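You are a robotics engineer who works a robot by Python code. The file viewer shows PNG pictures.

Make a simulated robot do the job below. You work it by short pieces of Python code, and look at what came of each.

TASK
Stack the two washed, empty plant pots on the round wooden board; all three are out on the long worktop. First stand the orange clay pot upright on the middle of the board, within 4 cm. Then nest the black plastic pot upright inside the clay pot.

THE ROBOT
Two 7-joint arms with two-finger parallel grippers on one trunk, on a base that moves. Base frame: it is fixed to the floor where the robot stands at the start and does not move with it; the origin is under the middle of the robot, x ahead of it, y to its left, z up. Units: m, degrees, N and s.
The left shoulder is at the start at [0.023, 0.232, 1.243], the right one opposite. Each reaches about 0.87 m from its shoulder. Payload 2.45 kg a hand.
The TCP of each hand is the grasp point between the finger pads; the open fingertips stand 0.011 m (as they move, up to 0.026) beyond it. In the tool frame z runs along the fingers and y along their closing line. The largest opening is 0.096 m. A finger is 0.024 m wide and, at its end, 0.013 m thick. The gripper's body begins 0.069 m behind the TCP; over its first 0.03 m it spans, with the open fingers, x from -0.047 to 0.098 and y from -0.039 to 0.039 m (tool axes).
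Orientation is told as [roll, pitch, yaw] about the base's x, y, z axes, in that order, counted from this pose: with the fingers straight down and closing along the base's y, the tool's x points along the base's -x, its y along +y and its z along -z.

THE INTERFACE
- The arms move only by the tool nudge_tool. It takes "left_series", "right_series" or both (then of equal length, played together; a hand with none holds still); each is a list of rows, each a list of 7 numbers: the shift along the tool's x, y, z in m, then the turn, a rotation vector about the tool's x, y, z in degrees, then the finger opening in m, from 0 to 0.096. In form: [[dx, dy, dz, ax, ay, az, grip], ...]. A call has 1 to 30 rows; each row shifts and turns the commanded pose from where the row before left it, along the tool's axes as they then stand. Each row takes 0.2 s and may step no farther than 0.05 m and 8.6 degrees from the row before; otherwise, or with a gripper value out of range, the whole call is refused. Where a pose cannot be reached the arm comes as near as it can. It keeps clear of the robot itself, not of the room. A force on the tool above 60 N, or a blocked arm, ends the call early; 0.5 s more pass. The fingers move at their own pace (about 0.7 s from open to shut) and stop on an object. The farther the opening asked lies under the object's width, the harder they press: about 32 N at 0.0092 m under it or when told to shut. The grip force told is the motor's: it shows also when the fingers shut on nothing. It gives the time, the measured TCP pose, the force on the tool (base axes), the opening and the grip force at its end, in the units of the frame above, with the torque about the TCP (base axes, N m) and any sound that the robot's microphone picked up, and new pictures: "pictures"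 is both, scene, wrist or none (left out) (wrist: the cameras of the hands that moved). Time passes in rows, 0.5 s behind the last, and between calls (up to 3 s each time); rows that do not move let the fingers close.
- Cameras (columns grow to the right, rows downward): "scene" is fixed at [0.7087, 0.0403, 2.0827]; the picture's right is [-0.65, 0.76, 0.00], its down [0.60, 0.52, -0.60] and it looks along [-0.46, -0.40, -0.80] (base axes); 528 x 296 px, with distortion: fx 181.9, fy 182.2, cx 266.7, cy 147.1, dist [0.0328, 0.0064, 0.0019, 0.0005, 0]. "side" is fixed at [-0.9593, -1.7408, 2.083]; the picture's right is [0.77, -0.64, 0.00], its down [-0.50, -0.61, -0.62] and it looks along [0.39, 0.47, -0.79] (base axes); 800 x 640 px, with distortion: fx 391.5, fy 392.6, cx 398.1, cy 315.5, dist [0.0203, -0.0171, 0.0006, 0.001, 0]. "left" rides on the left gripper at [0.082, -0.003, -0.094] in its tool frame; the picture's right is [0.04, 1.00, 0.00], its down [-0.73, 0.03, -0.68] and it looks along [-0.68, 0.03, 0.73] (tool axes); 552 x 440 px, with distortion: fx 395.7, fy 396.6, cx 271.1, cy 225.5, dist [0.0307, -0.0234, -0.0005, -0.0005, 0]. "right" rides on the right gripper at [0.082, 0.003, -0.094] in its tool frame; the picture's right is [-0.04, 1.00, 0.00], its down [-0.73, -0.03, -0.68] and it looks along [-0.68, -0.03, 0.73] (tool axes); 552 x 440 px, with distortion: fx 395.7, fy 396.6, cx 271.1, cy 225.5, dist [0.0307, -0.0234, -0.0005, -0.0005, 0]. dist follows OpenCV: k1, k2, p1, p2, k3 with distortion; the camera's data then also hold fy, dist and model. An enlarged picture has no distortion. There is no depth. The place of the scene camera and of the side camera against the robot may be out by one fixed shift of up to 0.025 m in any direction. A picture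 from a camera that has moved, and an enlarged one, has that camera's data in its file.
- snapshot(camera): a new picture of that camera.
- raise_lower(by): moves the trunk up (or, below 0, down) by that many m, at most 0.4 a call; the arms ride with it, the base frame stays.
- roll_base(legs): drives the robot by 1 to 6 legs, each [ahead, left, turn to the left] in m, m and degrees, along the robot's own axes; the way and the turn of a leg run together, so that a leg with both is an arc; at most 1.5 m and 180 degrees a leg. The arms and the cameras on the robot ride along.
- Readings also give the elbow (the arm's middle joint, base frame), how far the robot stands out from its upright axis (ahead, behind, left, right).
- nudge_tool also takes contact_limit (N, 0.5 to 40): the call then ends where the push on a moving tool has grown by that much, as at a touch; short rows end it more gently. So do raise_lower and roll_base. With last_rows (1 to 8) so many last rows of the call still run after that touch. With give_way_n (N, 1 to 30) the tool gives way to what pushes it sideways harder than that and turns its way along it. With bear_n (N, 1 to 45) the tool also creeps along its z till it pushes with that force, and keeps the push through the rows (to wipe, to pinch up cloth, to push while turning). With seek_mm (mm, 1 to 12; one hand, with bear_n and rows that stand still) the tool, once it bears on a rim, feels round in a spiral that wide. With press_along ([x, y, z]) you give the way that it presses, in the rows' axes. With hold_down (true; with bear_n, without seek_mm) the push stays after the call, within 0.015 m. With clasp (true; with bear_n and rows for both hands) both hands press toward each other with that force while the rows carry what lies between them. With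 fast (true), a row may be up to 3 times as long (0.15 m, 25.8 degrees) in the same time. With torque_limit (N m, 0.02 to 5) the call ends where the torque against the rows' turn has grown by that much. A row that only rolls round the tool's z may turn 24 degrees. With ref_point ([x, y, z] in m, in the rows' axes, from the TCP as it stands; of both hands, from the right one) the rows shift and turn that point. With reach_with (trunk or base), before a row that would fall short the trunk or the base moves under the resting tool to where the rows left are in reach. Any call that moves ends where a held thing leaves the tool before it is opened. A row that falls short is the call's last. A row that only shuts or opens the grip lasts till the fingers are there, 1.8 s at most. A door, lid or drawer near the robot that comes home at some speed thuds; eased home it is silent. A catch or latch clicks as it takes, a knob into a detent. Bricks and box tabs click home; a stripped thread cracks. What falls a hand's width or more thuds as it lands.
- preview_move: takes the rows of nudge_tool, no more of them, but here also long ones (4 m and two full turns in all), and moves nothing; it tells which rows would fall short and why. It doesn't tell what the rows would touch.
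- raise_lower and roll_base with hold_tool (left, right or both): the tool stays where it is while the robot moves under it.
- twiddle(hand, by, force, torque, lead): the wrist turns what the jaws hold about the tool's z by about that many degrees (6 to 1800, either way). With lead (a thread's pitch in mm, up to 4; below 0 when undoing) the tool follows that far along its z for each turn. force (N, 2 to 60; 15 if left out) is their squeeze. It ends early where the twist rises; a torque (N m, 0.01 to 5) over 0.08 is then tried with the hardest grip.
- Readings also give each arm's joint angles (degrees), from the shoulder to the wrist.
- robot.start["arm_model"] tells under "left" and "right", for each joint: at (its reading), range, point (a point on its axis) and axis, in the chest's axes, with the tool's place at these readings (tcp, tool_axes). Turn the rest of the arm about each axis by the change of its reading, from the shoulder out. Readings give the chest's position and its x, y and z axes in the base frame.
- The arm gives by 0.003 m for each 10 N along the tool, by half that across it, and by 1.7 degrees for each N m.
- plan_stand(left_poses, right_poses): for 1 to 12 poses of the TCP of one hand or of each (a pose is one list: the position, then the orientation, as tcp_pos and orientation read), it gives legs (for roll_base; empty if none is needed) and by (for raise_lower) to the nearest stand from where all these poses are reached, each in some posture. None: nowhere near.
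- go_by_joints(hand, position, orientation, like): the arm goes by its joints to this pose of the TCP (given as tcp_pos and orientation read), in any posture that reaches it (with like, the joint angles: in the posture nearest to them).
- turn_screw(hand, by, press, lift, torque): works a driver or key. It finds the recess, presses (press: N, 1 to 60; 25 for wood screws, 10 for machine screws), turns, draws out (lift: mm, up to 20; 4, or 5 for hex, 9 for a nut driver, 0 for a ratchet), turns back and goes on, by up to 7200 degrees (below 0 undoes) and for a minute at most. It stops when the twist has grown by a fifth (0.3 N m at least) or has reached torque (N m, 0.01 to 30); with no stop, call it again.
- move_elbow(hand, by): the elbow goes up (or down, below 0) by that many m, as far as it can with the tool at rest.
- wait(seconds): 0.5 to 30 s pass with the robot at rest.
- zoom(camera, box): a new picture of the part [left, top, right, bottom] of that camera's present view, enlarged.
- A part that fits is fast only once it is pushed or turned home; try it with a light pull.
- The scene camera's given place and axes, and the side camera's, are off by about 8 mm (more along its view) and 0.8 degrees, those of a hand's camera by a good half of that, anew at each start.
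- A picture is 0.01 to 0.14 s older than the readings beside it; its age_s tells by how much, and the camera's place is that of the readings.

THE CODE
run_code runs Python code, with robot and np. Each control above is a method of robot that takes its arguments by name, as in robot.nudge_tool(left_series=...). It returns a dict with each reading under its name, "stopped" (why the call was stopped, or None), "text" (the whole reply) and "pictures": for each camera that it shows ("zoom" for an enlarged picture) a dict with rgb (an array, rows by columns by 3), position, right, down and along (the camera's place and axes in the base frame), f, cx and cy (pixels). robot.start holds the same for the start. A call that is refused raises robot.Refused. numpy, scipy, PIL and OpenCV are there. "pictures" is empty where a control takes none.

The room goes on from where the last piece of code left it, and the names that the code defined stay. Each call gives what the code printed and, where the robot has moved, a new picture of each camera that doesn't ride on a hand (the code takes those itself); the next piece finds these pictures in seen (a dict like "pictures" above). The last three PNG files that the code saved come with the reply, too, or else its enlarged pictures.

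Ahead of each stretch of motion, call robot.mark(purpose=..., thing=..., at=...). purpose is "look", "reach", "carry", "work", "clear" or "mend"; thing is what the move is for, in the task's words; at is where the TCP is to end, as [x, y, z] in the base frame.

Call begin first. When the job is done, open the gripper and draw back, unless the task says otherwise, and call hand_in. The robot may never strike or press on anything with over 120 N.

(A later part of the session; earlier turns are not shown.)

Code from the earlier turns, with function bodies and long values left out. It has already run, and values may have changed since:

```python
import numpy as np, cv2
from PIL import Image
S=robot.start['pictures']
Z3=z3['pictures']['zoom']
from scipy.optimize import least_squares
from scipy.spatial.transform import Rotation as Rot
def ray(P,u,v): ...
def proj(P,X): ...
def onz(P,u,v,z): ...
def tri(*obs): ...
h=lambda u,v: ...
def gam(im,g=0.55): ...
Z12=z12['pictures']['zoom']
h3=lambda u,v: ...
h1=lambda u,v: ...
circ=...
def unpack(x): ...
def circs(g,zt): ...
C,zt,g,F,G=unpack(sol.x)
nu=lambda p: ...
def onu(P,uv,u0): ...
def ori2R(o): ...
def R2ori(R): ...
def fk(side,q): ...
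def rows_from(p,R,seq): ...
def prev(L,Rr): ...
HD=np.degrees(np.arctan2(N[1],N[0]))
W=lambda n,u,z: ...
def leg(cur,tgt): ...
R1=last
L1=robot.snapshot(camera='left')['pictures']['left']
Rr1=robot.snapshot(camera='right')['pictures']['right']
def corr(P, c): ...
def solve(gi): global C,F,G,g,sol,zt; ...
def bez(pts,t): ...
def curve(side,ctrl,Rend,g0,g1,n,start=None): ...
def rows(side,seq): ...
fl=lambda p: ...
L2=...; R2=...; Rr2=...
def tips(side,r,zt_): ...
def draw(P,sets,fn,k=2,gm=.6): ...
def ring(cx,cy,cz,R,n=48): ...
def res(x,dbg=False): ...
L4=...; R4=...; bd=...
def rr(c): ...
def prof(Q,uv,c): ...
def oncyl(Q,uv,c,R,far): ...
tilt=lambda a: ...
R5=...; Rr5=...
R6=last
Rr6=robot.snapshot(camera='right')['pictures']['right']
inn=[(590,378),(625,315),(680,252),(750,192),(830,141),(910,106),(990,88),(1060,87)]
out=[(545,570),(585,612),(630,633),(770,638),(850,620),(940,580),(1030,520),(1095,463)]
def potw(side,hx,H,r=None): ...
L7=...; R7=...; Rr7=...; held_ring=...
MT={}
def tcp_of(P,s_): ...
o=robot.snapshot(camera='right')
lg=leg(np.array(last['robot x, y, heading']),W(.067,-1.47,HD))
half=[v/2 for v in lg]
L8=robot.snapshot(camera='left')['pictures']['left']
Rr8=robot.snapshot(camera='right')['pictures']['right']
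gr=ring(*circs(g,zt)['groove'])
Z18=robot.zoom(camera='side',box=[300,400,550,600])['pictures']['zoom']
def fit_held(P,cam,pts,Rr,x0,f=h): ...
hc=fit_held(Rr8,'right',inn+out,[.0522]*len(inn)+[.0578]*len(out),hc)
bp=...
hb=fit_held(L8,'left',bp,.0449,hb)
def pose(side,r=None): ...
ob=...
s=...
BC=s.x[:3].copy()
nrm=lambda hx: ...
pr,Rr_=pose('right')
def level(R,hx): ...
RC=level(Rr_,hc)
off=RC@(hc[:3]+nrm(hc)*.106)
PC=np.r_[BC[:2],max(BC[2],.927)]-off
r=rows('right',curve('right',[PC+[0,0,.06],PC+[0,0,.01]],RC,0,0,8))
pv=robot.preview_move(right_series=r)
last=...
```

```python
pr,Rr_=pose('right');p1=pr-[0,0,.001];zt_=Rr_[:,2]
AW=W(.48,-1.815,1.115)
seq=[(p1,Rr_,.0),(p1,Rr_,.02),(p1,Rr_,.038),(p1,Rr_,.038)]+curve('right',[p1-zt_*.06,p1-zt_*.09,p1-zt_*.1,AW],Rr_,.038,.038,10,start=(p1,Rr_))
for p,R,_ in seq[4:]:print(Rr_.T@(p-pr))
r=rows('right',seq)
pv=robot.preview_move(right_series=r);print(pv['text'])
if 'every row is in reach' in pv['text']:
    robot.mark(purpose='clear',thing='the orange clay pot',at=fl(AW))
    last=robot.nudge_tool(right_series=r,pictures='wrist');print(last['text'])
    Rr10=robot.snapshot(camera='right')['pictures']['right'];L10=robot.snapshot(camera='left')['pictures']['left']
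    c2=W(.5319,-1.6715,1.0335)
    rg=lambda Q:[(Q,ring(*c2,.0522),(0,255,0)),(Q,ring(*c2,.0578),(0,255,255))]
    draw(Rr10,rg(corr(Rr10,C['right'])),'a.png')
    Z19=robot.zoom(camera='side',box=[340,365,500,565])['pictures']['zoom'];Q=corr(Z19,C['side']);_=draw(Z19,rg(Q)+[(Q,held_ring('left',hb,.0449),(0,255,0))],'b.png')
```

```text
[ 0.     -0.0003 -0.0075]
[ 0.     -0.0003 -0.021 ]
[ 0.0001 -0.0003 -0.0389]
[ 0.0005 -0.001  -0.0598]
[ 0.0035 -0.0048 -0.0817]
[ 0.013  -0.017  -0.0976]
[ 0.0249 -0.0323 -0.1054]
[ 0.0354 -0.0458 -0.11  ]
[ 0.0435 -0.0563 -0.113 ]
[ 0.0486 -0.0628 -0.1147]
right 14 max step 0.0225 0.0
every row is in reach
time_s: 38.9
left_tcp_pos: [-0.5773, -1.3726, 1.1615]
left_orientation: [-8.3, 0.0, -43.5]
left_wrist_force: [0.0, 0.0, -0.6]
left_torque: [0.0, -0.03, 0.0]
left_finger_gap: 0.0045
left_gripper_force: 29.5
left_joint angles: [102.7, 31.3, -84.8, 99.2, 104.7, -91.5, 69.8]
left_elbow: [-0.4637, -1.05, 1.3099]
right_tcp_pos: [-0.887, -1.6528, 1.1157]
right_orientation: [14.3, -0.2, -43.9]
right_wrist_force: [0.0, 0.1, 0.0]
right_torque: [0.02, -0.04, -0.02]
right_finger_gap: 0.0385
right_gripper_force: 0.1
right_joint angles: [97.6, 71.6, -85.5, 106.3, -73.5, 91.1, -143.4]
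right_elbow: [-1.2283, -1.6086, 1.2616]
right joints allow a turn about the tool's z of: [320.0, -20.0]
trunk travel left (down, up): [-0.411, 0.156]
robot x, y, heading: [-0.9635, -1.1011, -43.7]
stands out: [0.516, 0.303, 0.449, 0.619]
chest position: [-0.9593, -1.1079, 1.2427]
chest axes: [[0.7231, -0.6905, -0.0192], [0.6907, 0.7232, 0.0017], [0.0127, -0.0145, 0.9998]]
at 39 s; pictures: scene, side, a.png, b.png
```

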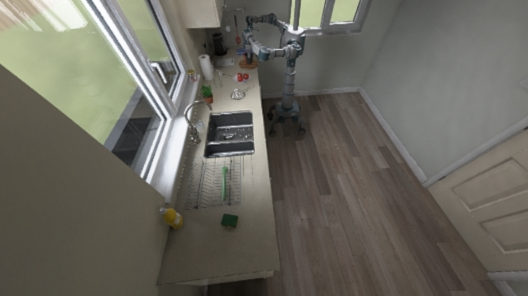

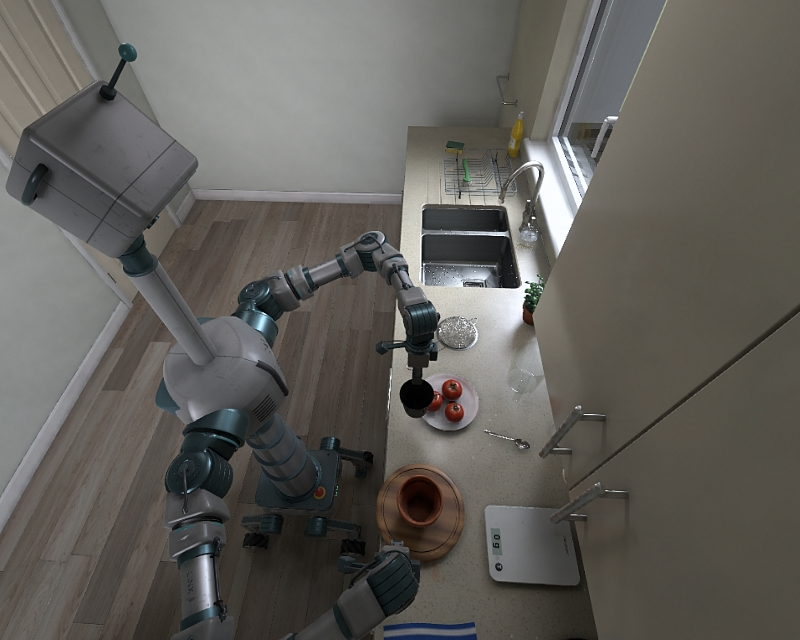

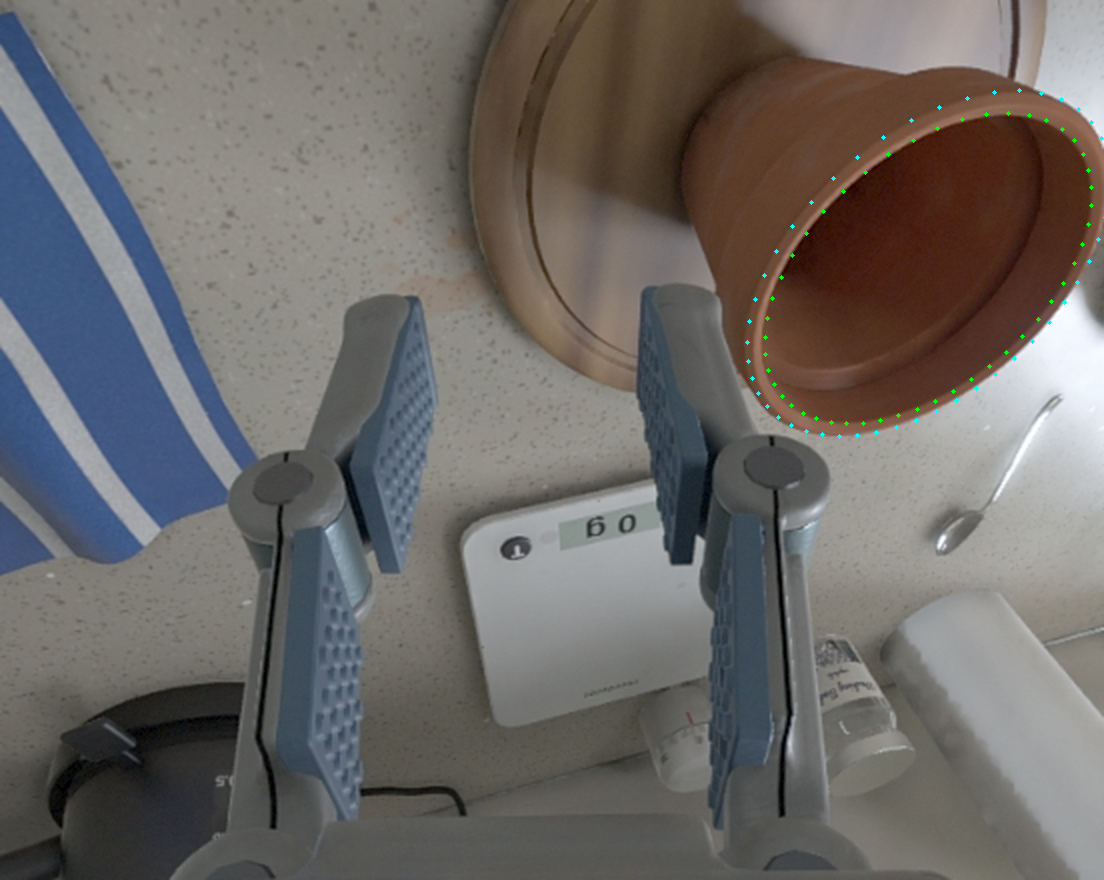

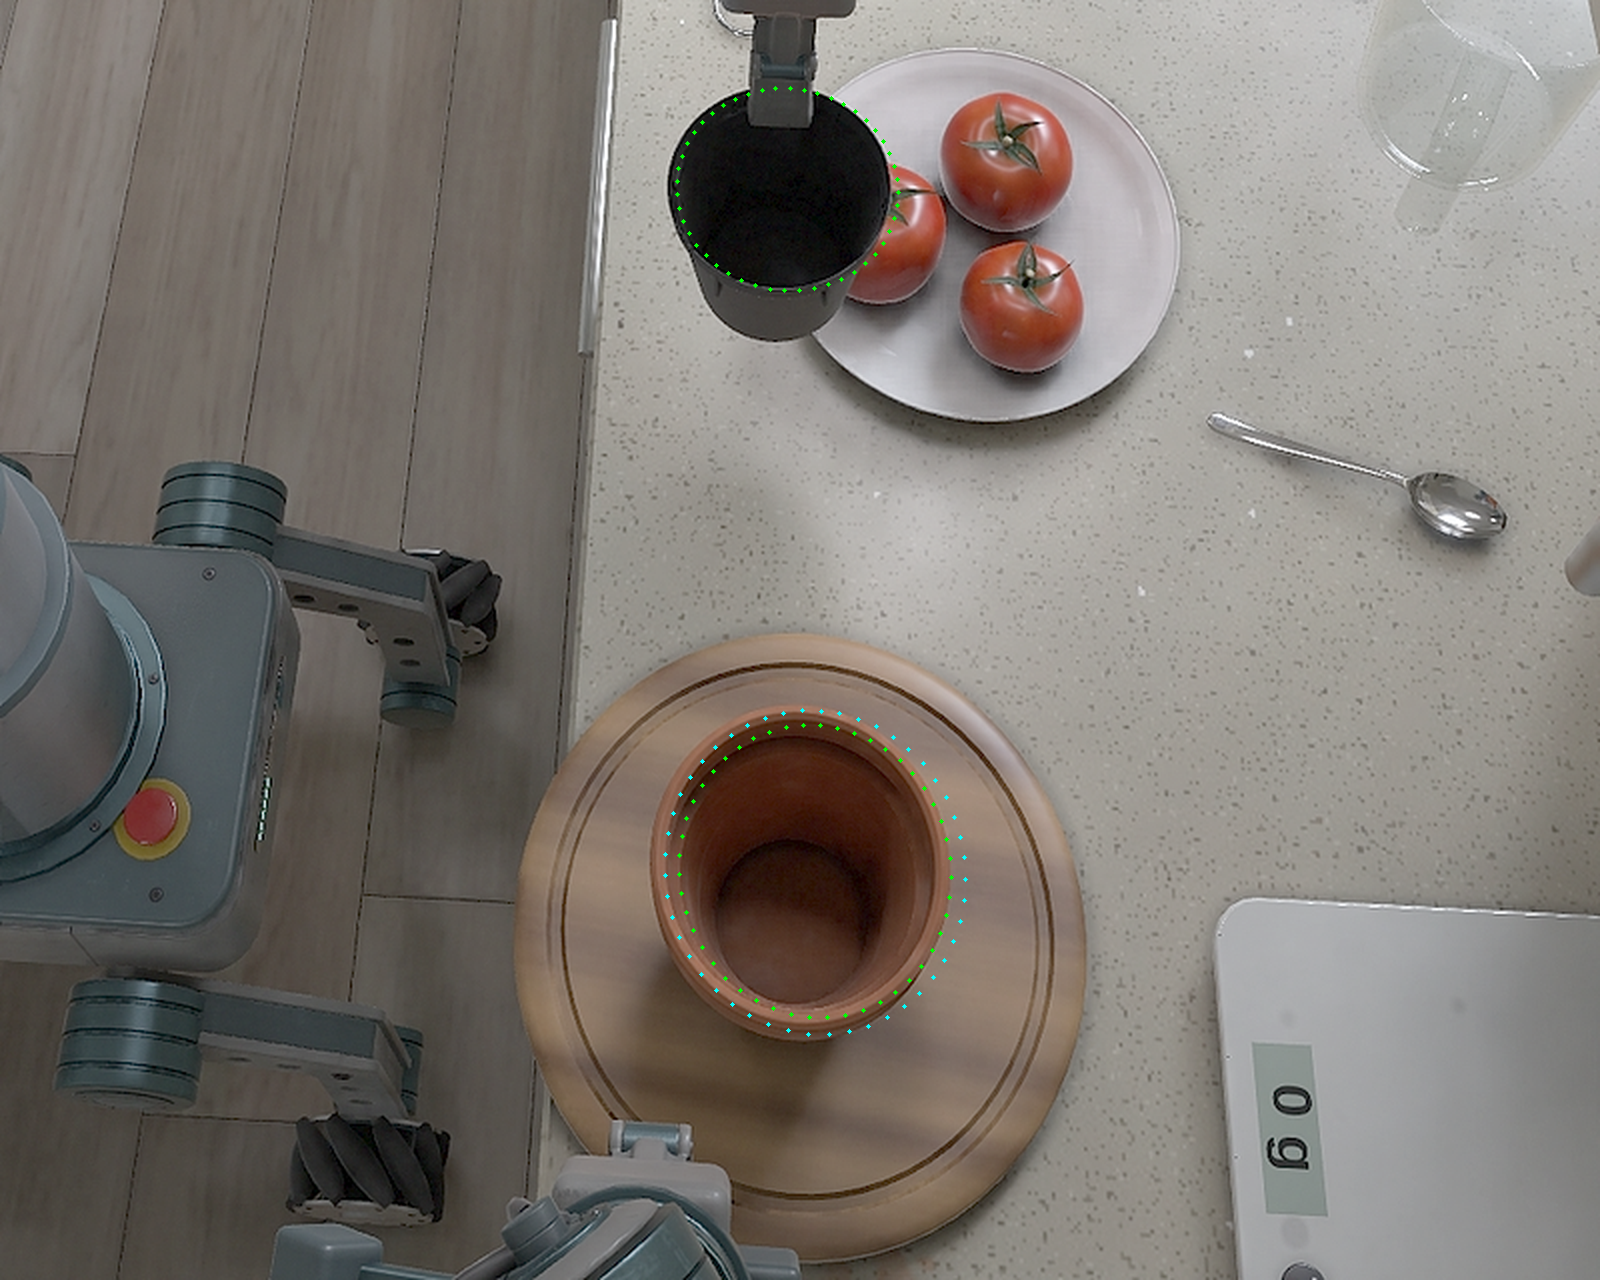

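```python
pl,Rl=pose('left');RB=level(Rl,hb)
c2=W(.531,-1.6715,1.034)
offb=RB@hb[:3]
def at_bottom(zb):return np.r_[c2[:2],zb+.0835]-offb
P1=at_bottom(c2[2]-.04);top=at_bottom(c2[2]+.04)
seq=curve('left',[top,top,top,P1],RB,0,0,15)
for p,R,_ in seq:print(nu(p+R@(hb[:3]+nrm(hb)*.0835)-c2))
def clear_ok(seq):
    for p,R,_ in seq:
        d=p+R@(hb[:3]+nrm(hb)*.0835)-c2
        if d[2]<.012 and np.hypot(*d[:2])>.009:return False
    return True
l=rows('left',seq)
pv=robot.preview_move(left_series=l+[[*fl(RB.T@[0,0,-.03]),0,0,0,0]]);print(pv['text'],clear_ok(seq))
if 'every row is in reach' in pv['text'] and clear_ok(seq):
    robot.mark(purpose='carry',thing='the black plastic pot',at=fl(np.r_[P1[:2],1.064]))
    last=robot.nudge_tool(left_series=l,pictures='wrist');print(last['text'])
    Rr11=robot.snapshot(camera='right')['pictures']['right'];L11=robot.snapshot(camera='left')['pictures']['left']
    hr=held_ring('left',hb,.0449)
    Q=corr(L11,C['left']);draw(L11,rg(Q)+[(Q,hr,(255,0,0))],'a.png');Q=corr(Rr11,C['right']);draw(Rr11,rg(Q)+[(Q,hr,(255,0,0))],'b.png')
    Z20=robot.zoom(camera='side',box=[375,455,465,540])['pictures']['zoom'];Q=corr(Z20,C['side']);_=draw(Z20,rg(Q)+[(Q,hr,(255,0,0))],'c.png',k=1)
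    print(potw('left',hb,.0835))
```

```text
[-0.0165  0.2221  0.0271]
[-0.0155  0.209   0.0279]
[-0.0143  0.192   0.0289]
[-0.0127  0.1715  0.0301]
[-0.011   0.1483  0.0314]
[-0.0092  0.1229  0.0328]
[-0.0072  0.0963  0.0343]
[-0.0052  0.0692  0.0356]
[-0.0032  0.0425  0.0364]
[-0.0014  0.0172  0.0348]
[-0.0002  0.0017  0.0197]
[-0.0001  0.0002 -0.0007]
[-0.      0.     -0.0177]
[-0.      0.     -0.0309]
[ 0.   -0.   -0.04]
left 15 max step 0.0272 0.04
every row is in reach True
time_s: 42.3
left_tcp_pos: [-0.7209, -1.553, 1.0941]
left_orientation: [-8.7, -0.3, -43.4]
left_wrist_force: [0.5, 0.1, 0.0]
left_torque: [0.02, -0.01, 0.0]
left_finger_gap: 0.0045
left_gripper_force: 30.2
left_joint angles: [97.5, -5.3, -89.2, 67.3, 98.2, -84.0, 72.8]
left_elbow: [-0.5861, -1.2261, 1.2825]
right_tcp_pos: [-0.8868, -1.6533, 1.1147]
right_orientation: [14.3, -0.2, -43.9]
right_wrist_force: [-0.1, 1.0, -0.4]
right_torque: [0.02, -0.01, -0.01]
right_finger_gap: 0.0385
right_gripper_force: 0.0
right_joint angles: [97.6, 71.4, -85.5, 106.5, -73.6, 91.1, -143.2]
right_elbow: [-1.2275, -1.6092, 1.2628]
left joints allow a turn about the tool's z of: [240.0, -100.0]
trunk travel left (down, up): [-0.411, 0.156]
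robot x, y, heading: [-0.9634, -1.1011, -43.7]
stands out: [0.535, 0.302, 0.289, 0.621]
chest position: [-0.9604, -1.1103, 1.2428]
chest axes: [[0.7231, -0.6905, -0.0194], [0.6907, 0.7232, 0.0034], [0.0117, -0.0159, 0.9998]]
(array([ 0.5336, -1.6716,  1.0773]), array([ 0.5336, -1.6719,  0.9938]), array([-0.047 , -0.2326]))
at 42 s; pictures: scene, side, a.png, b.png, c.png
```

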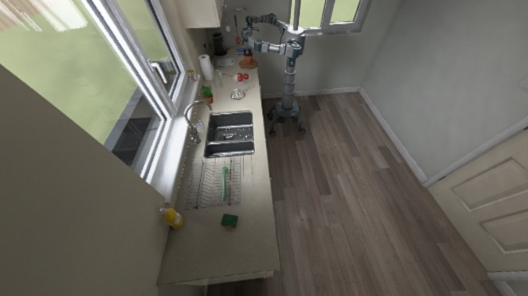

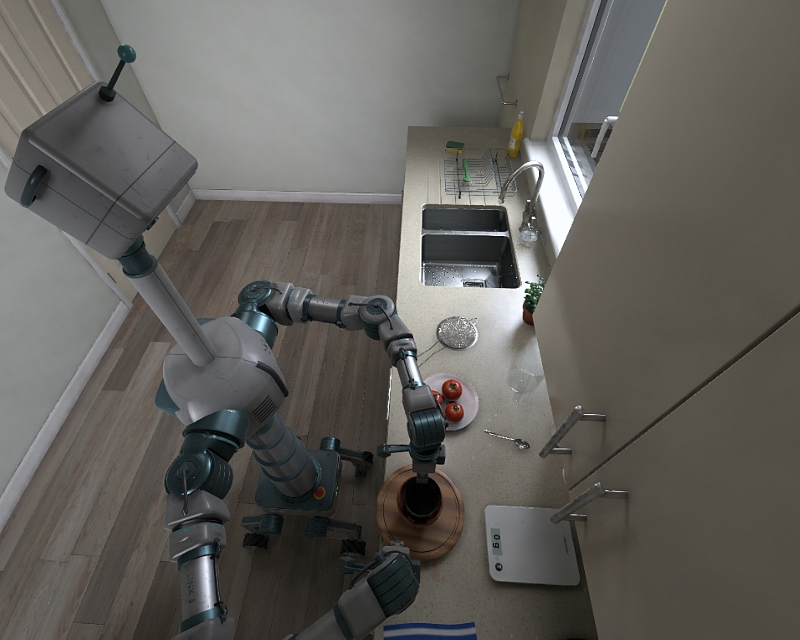

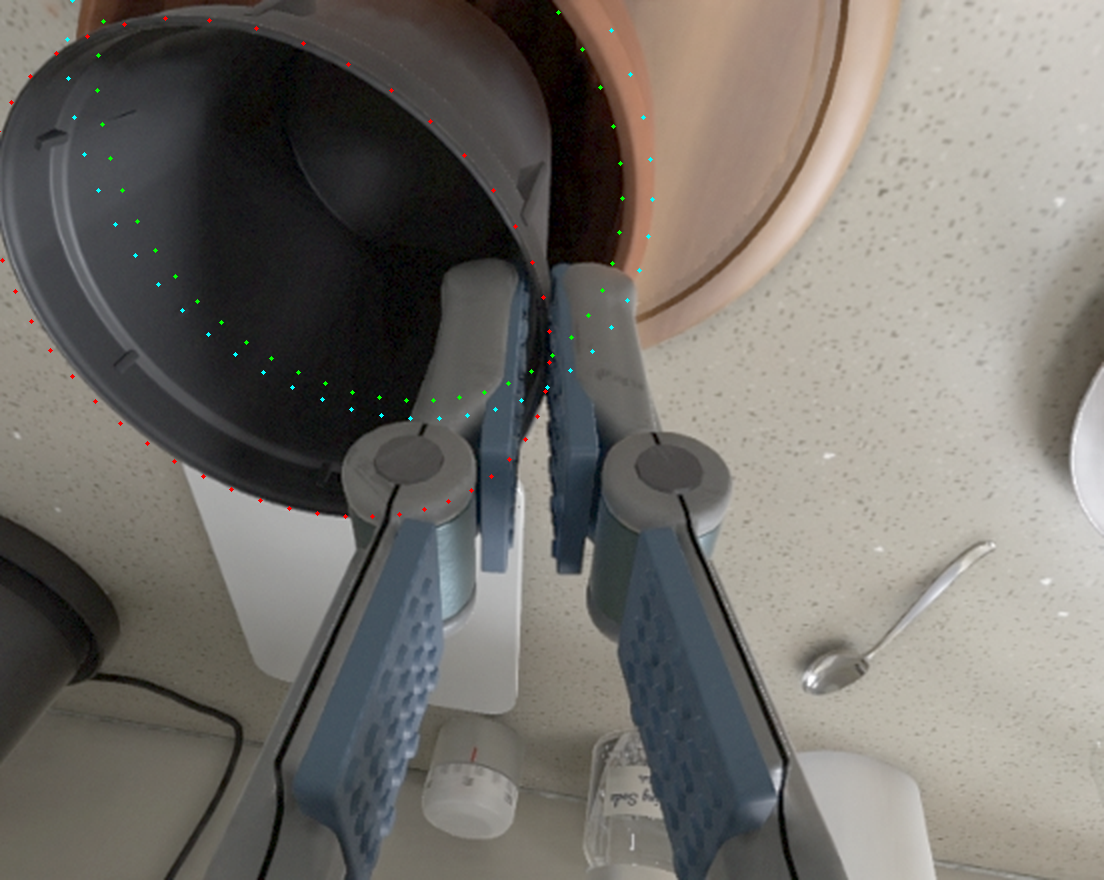

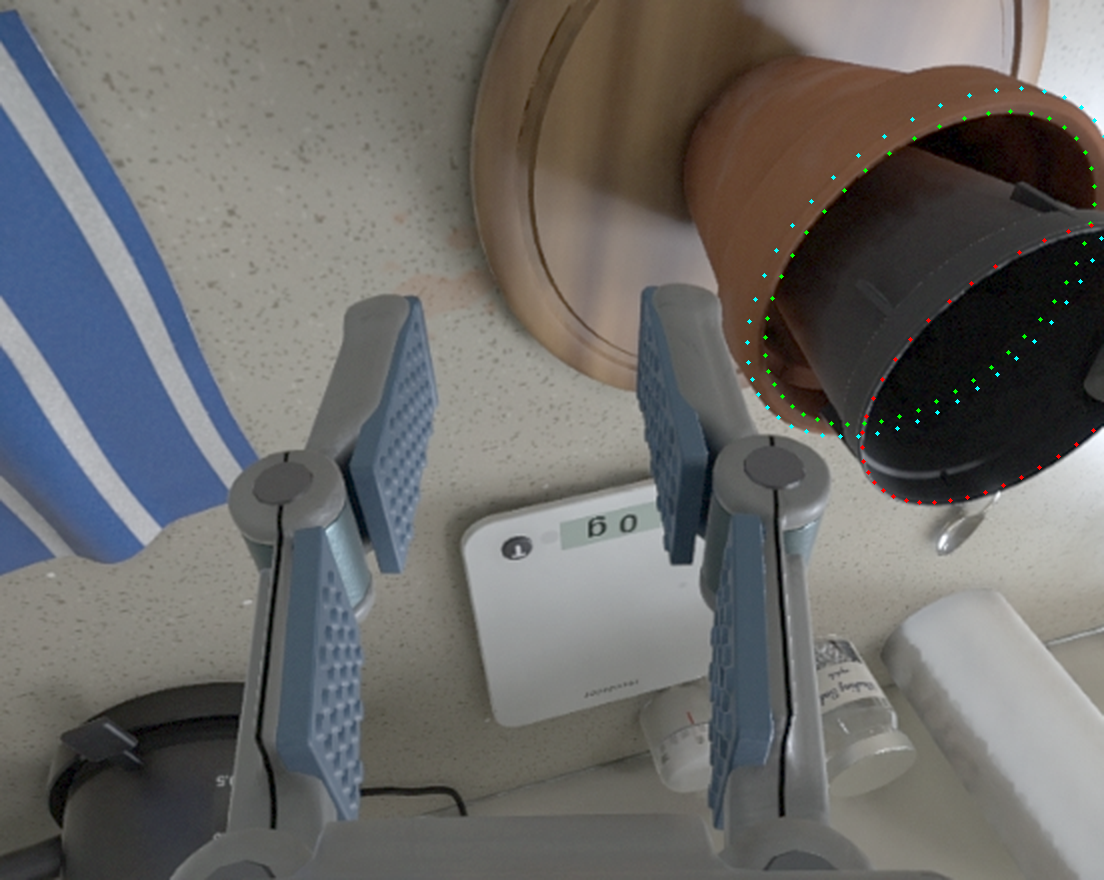

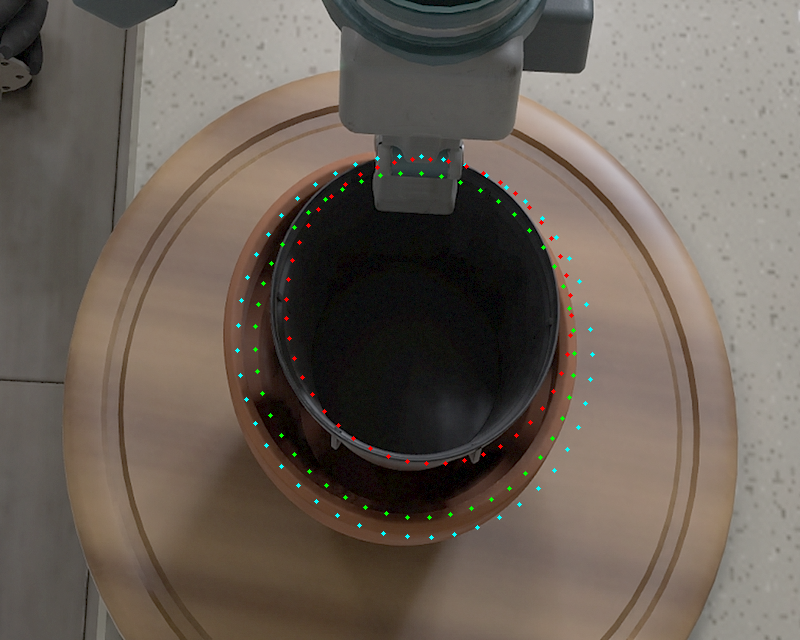

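```python
pl,Rl=pose('left');print(nu(pl))
P2=pl+W(-.0025,0,0);P2[2]=1.0645
l=rows('left',curve('left',[P2+[0,0,.014],P2],Rl,0,0,7))
robot.mark(purpose='carry',thing='the black plastic pot',at=fl(P2))
last=robot.nudge_tool(left_series=l,contact_limit=3,pictures='wrist');print(last['text'])
Rr12=robot.snapshot(camera='right')['pictures']['right'];L12=robot.snapshot(camera='left')['pictures']['left']
draw(L12,[],'a.png');draw(Rr12,[],'b.png')
Z=robot.zoom(camera='side',box=[385,465,455,535])['pictures']['zoom'];_=draw(Z,[],'c.png',k=1)
print(potw('left',hb,.0835))
```

```text
[ 0.5347 -1.6274  1.0923]
left 7 max step 0.0054 0.0
time_s: 44.0
left_tcp_pos: [-0.724, -1.5524, 1.0674]
left_orientation: [-8.6, -0.2, -43.5]
left_wrist_force: [-0.1, -0.5, -0.7]
left_torque: [0.0, 0.02, 0.04]
left_finger_gap: 0.0045
left_gripper_force: 30.1
left_joint angles: [95.6, -5.0, -91.4, 68.8, 97.0, -81.4, 73.7]
left_elbow: [-0.5845, -1.2287, 1.271]
right_tcp_pos: [-0.8868, -1.6534, 1.1145]
right_orientation: [14.3, -0.1, -43.9]
right_wrist_force: [-0.4, -0.2, 0.1]
right_torque: [0.0, 0.0, 0.0]
right_finger_gap: 0.0385
right_gripper_force: 0.0
right_joint angles: [97.5, 71.4, -85.6, 106.5, -73.7, 91.0, -143.2]
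right_elbow: [-1.2288, -1.6067, 1.2617]
left joints allow a turn about the tool's z of: [240.0, -100.0]
trunk travel left (down, up): [-0.411, 0.156]
robot x, y, heading: [-0.9635, -1.1011, -43.7]
stands out: [0.532, 0.302, 0.289, 0.621]
chest position: [-0.9616, -1.1101, 1.2434]
chest axes: [[0.7231, -0.6905, -0.0192], [0.6906, 0.7232, 0.0033], [0.0116, -0.0156, 0.9998]]
(array([ 0.5294, -1.6728,  1.0503]), array([ 0.5292, -1.673 ,  0.9668]), array([-0.0732, -0.0912]))
at 44 s; pictures: scene, side, a.png, b.png, c.png
```

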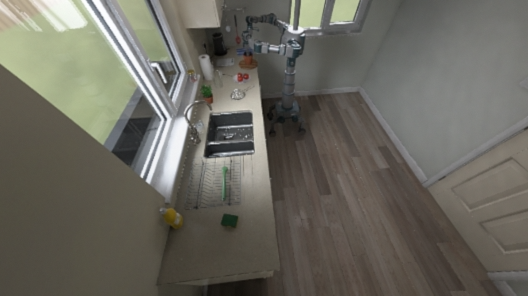

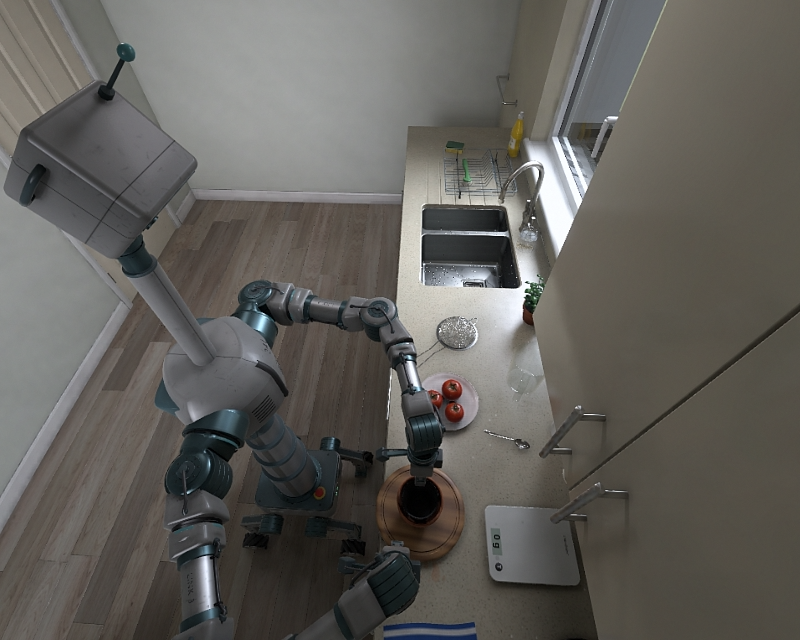

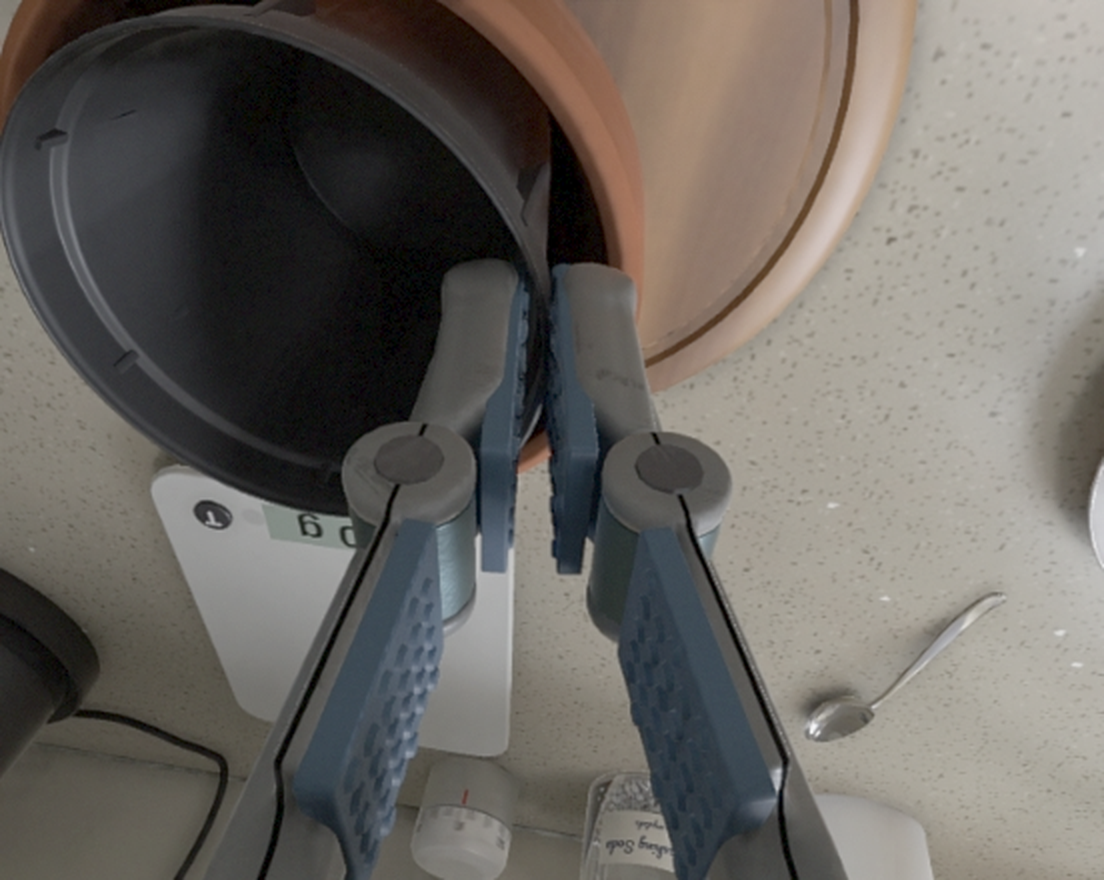

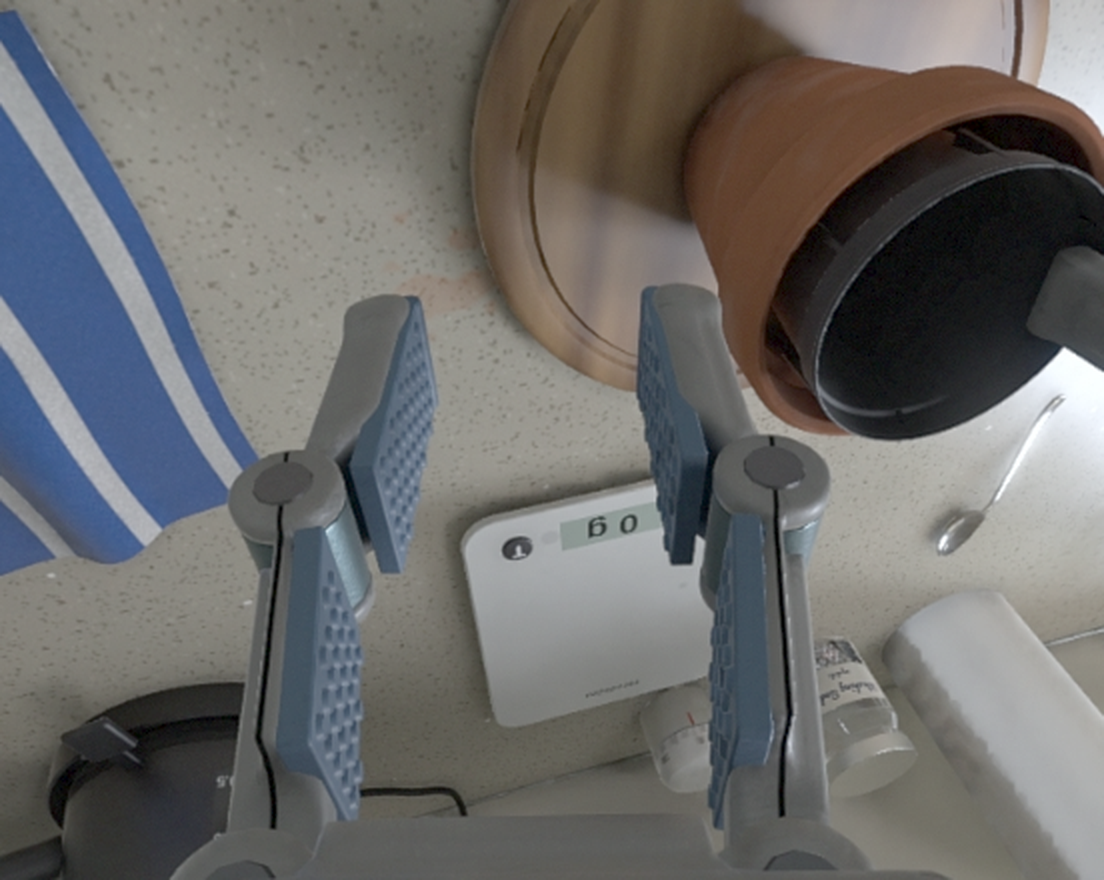

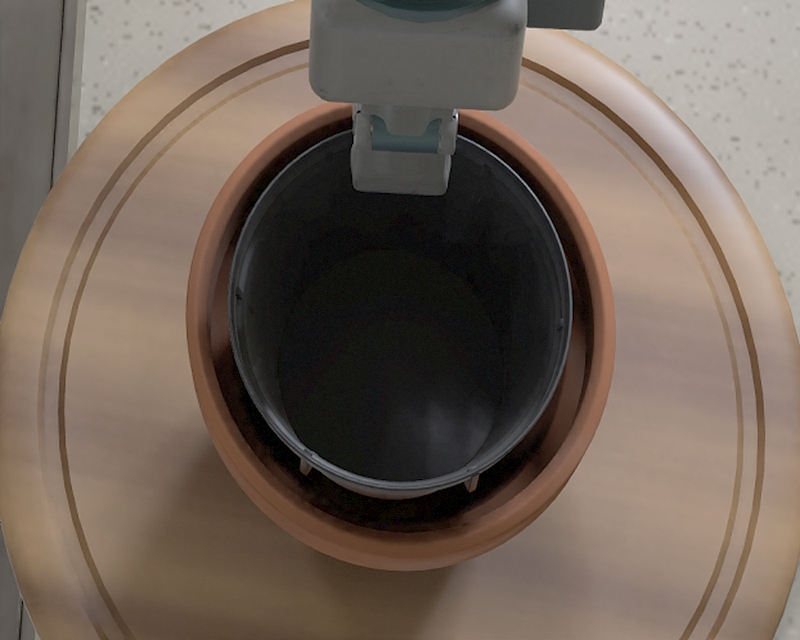

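```python
pl,Rl=pose('left')
d=Rl.T@W(.0005,.0005,-.002)
AL=W(.49,-1.53,1.15)
robot.mark(purpose='clear',thing='the black plastic pot',at=fl(AL))
last=robot.nudge_tool(left_series=[[*fl(d),0,0,0,0],[0]*7,[0]*6+[.016]],pictures='wrist');print(last['text'])
Rr13=robot.snapshot(camera='right')['pictures']['right'];L13=robot.snapshot(camera='left')['pictures']['left']
draw(L13,[],'a.png');draw(Rr13,[],'b.png')
Z21=robot.zoom(camera='side',box=[385,465,455,535])['pictures']['zoom'];_=draw(Z21,[],'c.png',k=1)
```

```text
time_s: 44.8
left_tcp_pos: [-0.7236, -1.551, 1.0636]
left_orientation: [-8.5, -0.2, -43.5]
left_wrist_force: [0.1, -0.1, 0.1]
left_mean force: [-0.13, -0.14, -0.82]
left_torque: [0.07, 0.03, -0.01]
left_finger_gap: 0.0159
left_gripper_force: 0.1
left_joint angles: [95.3, -4.9, -91.5, 68.9, 96.9, -81.3, 73.7]
left_elbow: [-0.5819, -1.2246, 1.2682]
right_tcp_pos: [-0.887, -1.6533, 1.1147]
right_orientation: [14.3, -0.2, -43.9]
right_wrist_force: [-0.4, 0.1, 0.1]
right_mean force: [0.19, 0.08, -0.06]
right_torque: [-0.02, 0.01, 0.0]
right_finger_gap: 0.0385
right_gripper_force: 0.1
right_joint angles: [97.5, 71.4, -85.6, 106.5, -73.7, 91.0, -143.2]
right_elbow: [-1.2288, -1.6067, 1.2617]
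left joints allow a turn about the tool's z of: [240.0, -100.0]
trunk travel left (down, up): [-0.411, 0.156]
robot x, y, heading: [-0.9634, -1.1011, -43.7]
stands out: [0.531, 0.302, 0.289, 0.621]
chest position: [-0.9619, -1.11, 1.2434]
chest axes: [[0.7231, -0.6905, -0.019], [0.6906, 0.7232, 0.0034], [0.0114, -0.0155, 0.9998]]
at 45 s; pictures: scene, side, a.png, b.png, c.png
```

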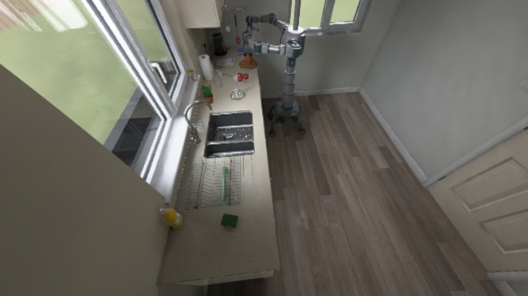

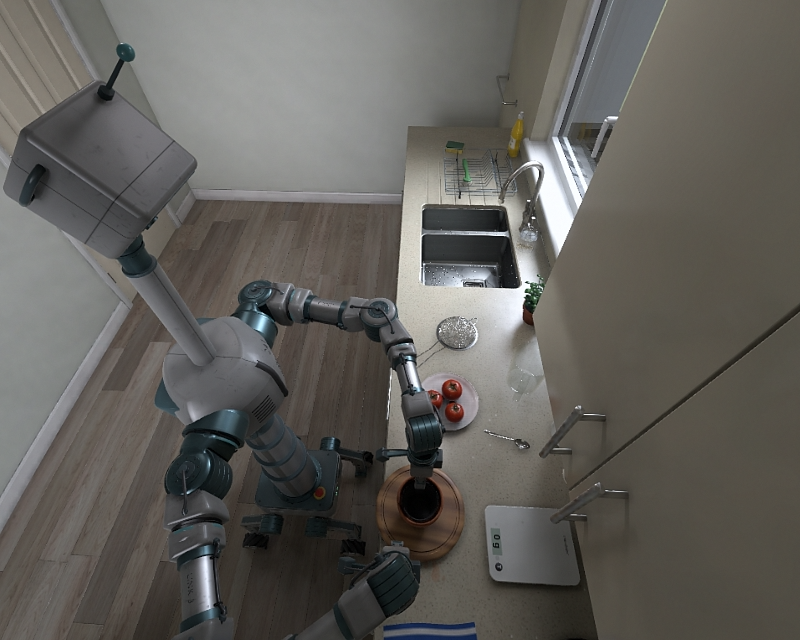

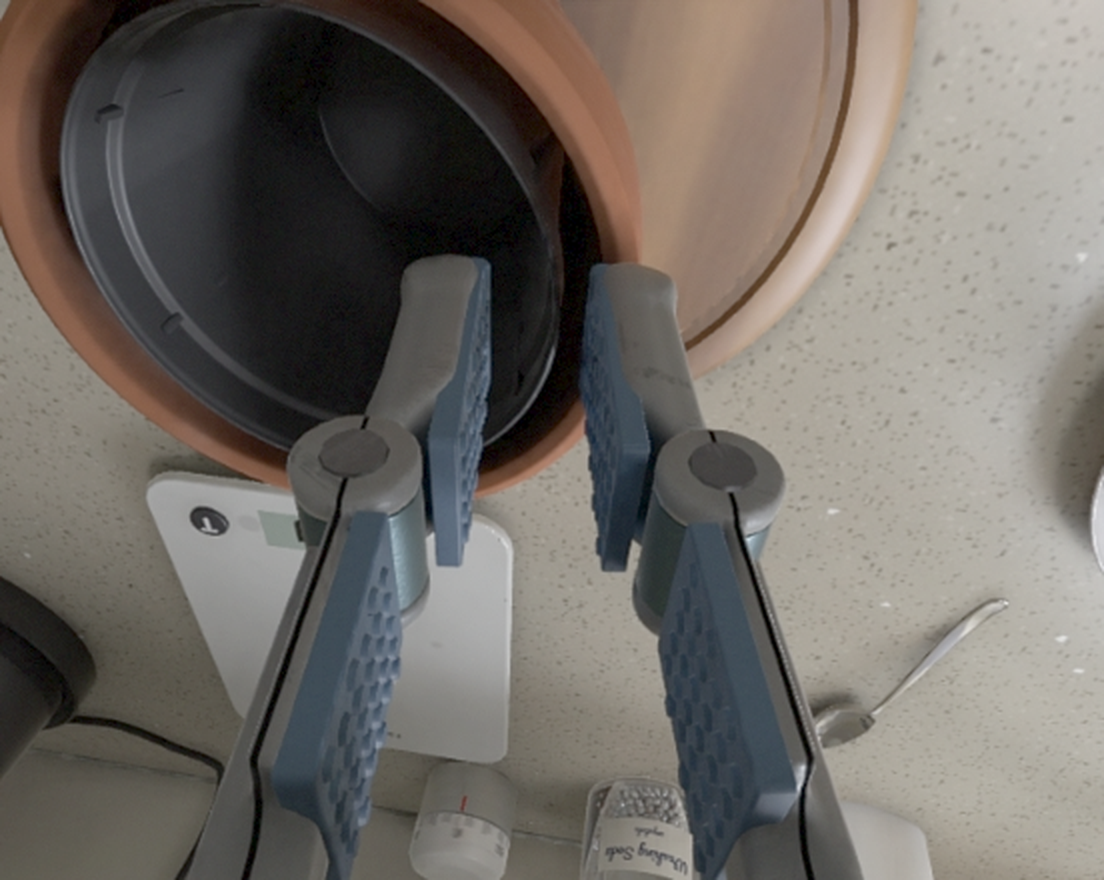

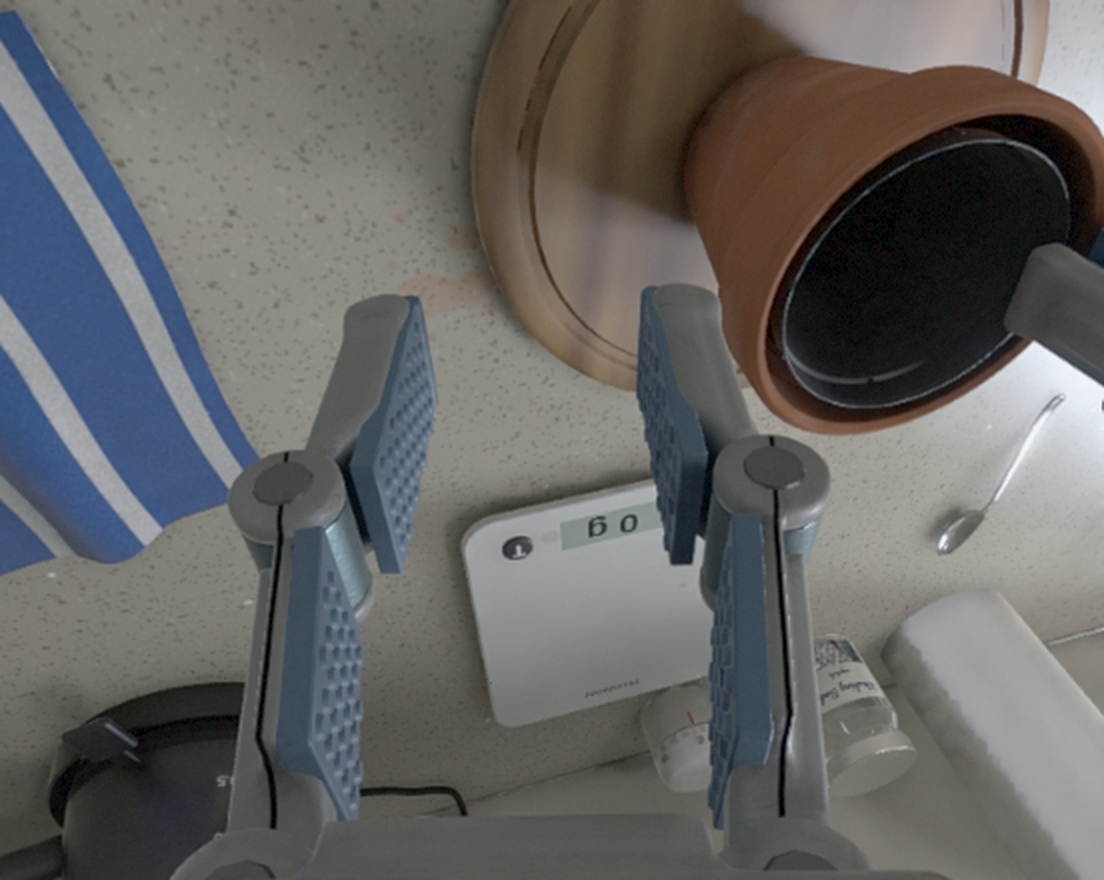

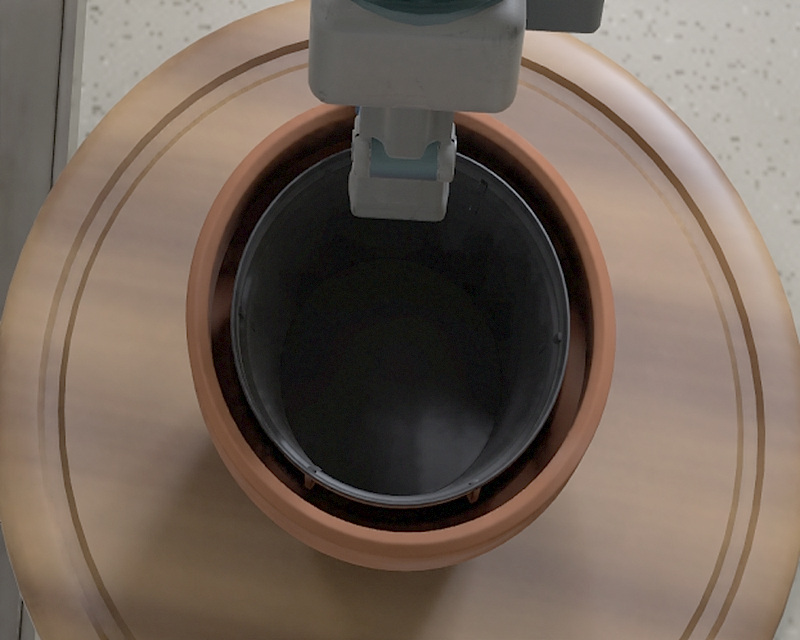

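```python
pl,Rl=pose('left')
seq=curve('left',[pl+[0,0,.07],AL],Rl,.016,.016,8)
seq=[(p,R,[.016,.02,.035,.055,.075,.096,.096,.096][i]) for i,(p,R,_) in enumerate(seq)]
robot.mark(purpose='clear',thing='the black plastic pot',at=fl(AL))
last=robot.nudge_tool(left_series=rows('left',seq),pictures='wrist');print(last['text'])
Rr14=robot.snapshot(camera='right')['pictures']['right'];draw(Rr14,[],'a.png')
Z22=robot.zoom(camera='side',box=[360,455,485,570])['pictures']['zoom'];_=draw(Z22,[],'b.png')
a=S['side']['rgb'];b=robot.snapshot(camera='side')['pictures']['side']['rgb']
Image.fromarray(np.hstack([a[90:,350:640],b[90:,350:640]])).resize((1160,1100),Image.LANCZOS).save('c.png')
```

```text
left 8 max step 0.0254 0.0
time_s: 47.0
left_tcp_pos: [-0.6858, -1.4529, 1.1531]
left_orientation: [-8.7, -0.5, -43.4]
left_wrist_force: [0.0, 0.0, -0.8]
left_torque: [-0.01, 0.0, 0.03]
left_finger_gap: 0.0962
left_gripper_force: 0.0
left_joint angles: [103.3, 12.6, -85.8, 92.0, 103.3, -87.5, 80.7]
left_elbow: [-0.5161, -1.1462, 1.3184]
right_tcp_pos: [-0.8868, -1.6535, 1.1147]
right_orientation: [14.3, -0.1, -43.9]
right_wrist_force: [-0.1, -0.9, -0.4]
right_torque: [0.02, -0.02, -0.01]
right_finger_gap: 0.0385
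right_gripper_force: 0.1
right_joint angles: [97.6, 71.5, -85.5, 106.3, -73.6, 91.2, -143.4]
right_elbow: [-1.2247, -1.6081, 1.2618]
left joints allow a turn about the tool's z of: [250.0, -120.0]
trunk travel left (down, up): [-0.411, 0.156]
robot x, y, heading: [-0.9635, -1.1011, -43.7]
stands out: [0.49, 0.303, 0.334, 0.62]
chest position: [-0.962, -1.1095, 1.243]
chest axes: [[0.7231, -0.6905, -0.0193], [0.6906, 0.7232, 0.0026], [0.0122, -0.0152, 0.9998]]
at 47 s; pictures: scene, side, a.png, b.png, c.png
```

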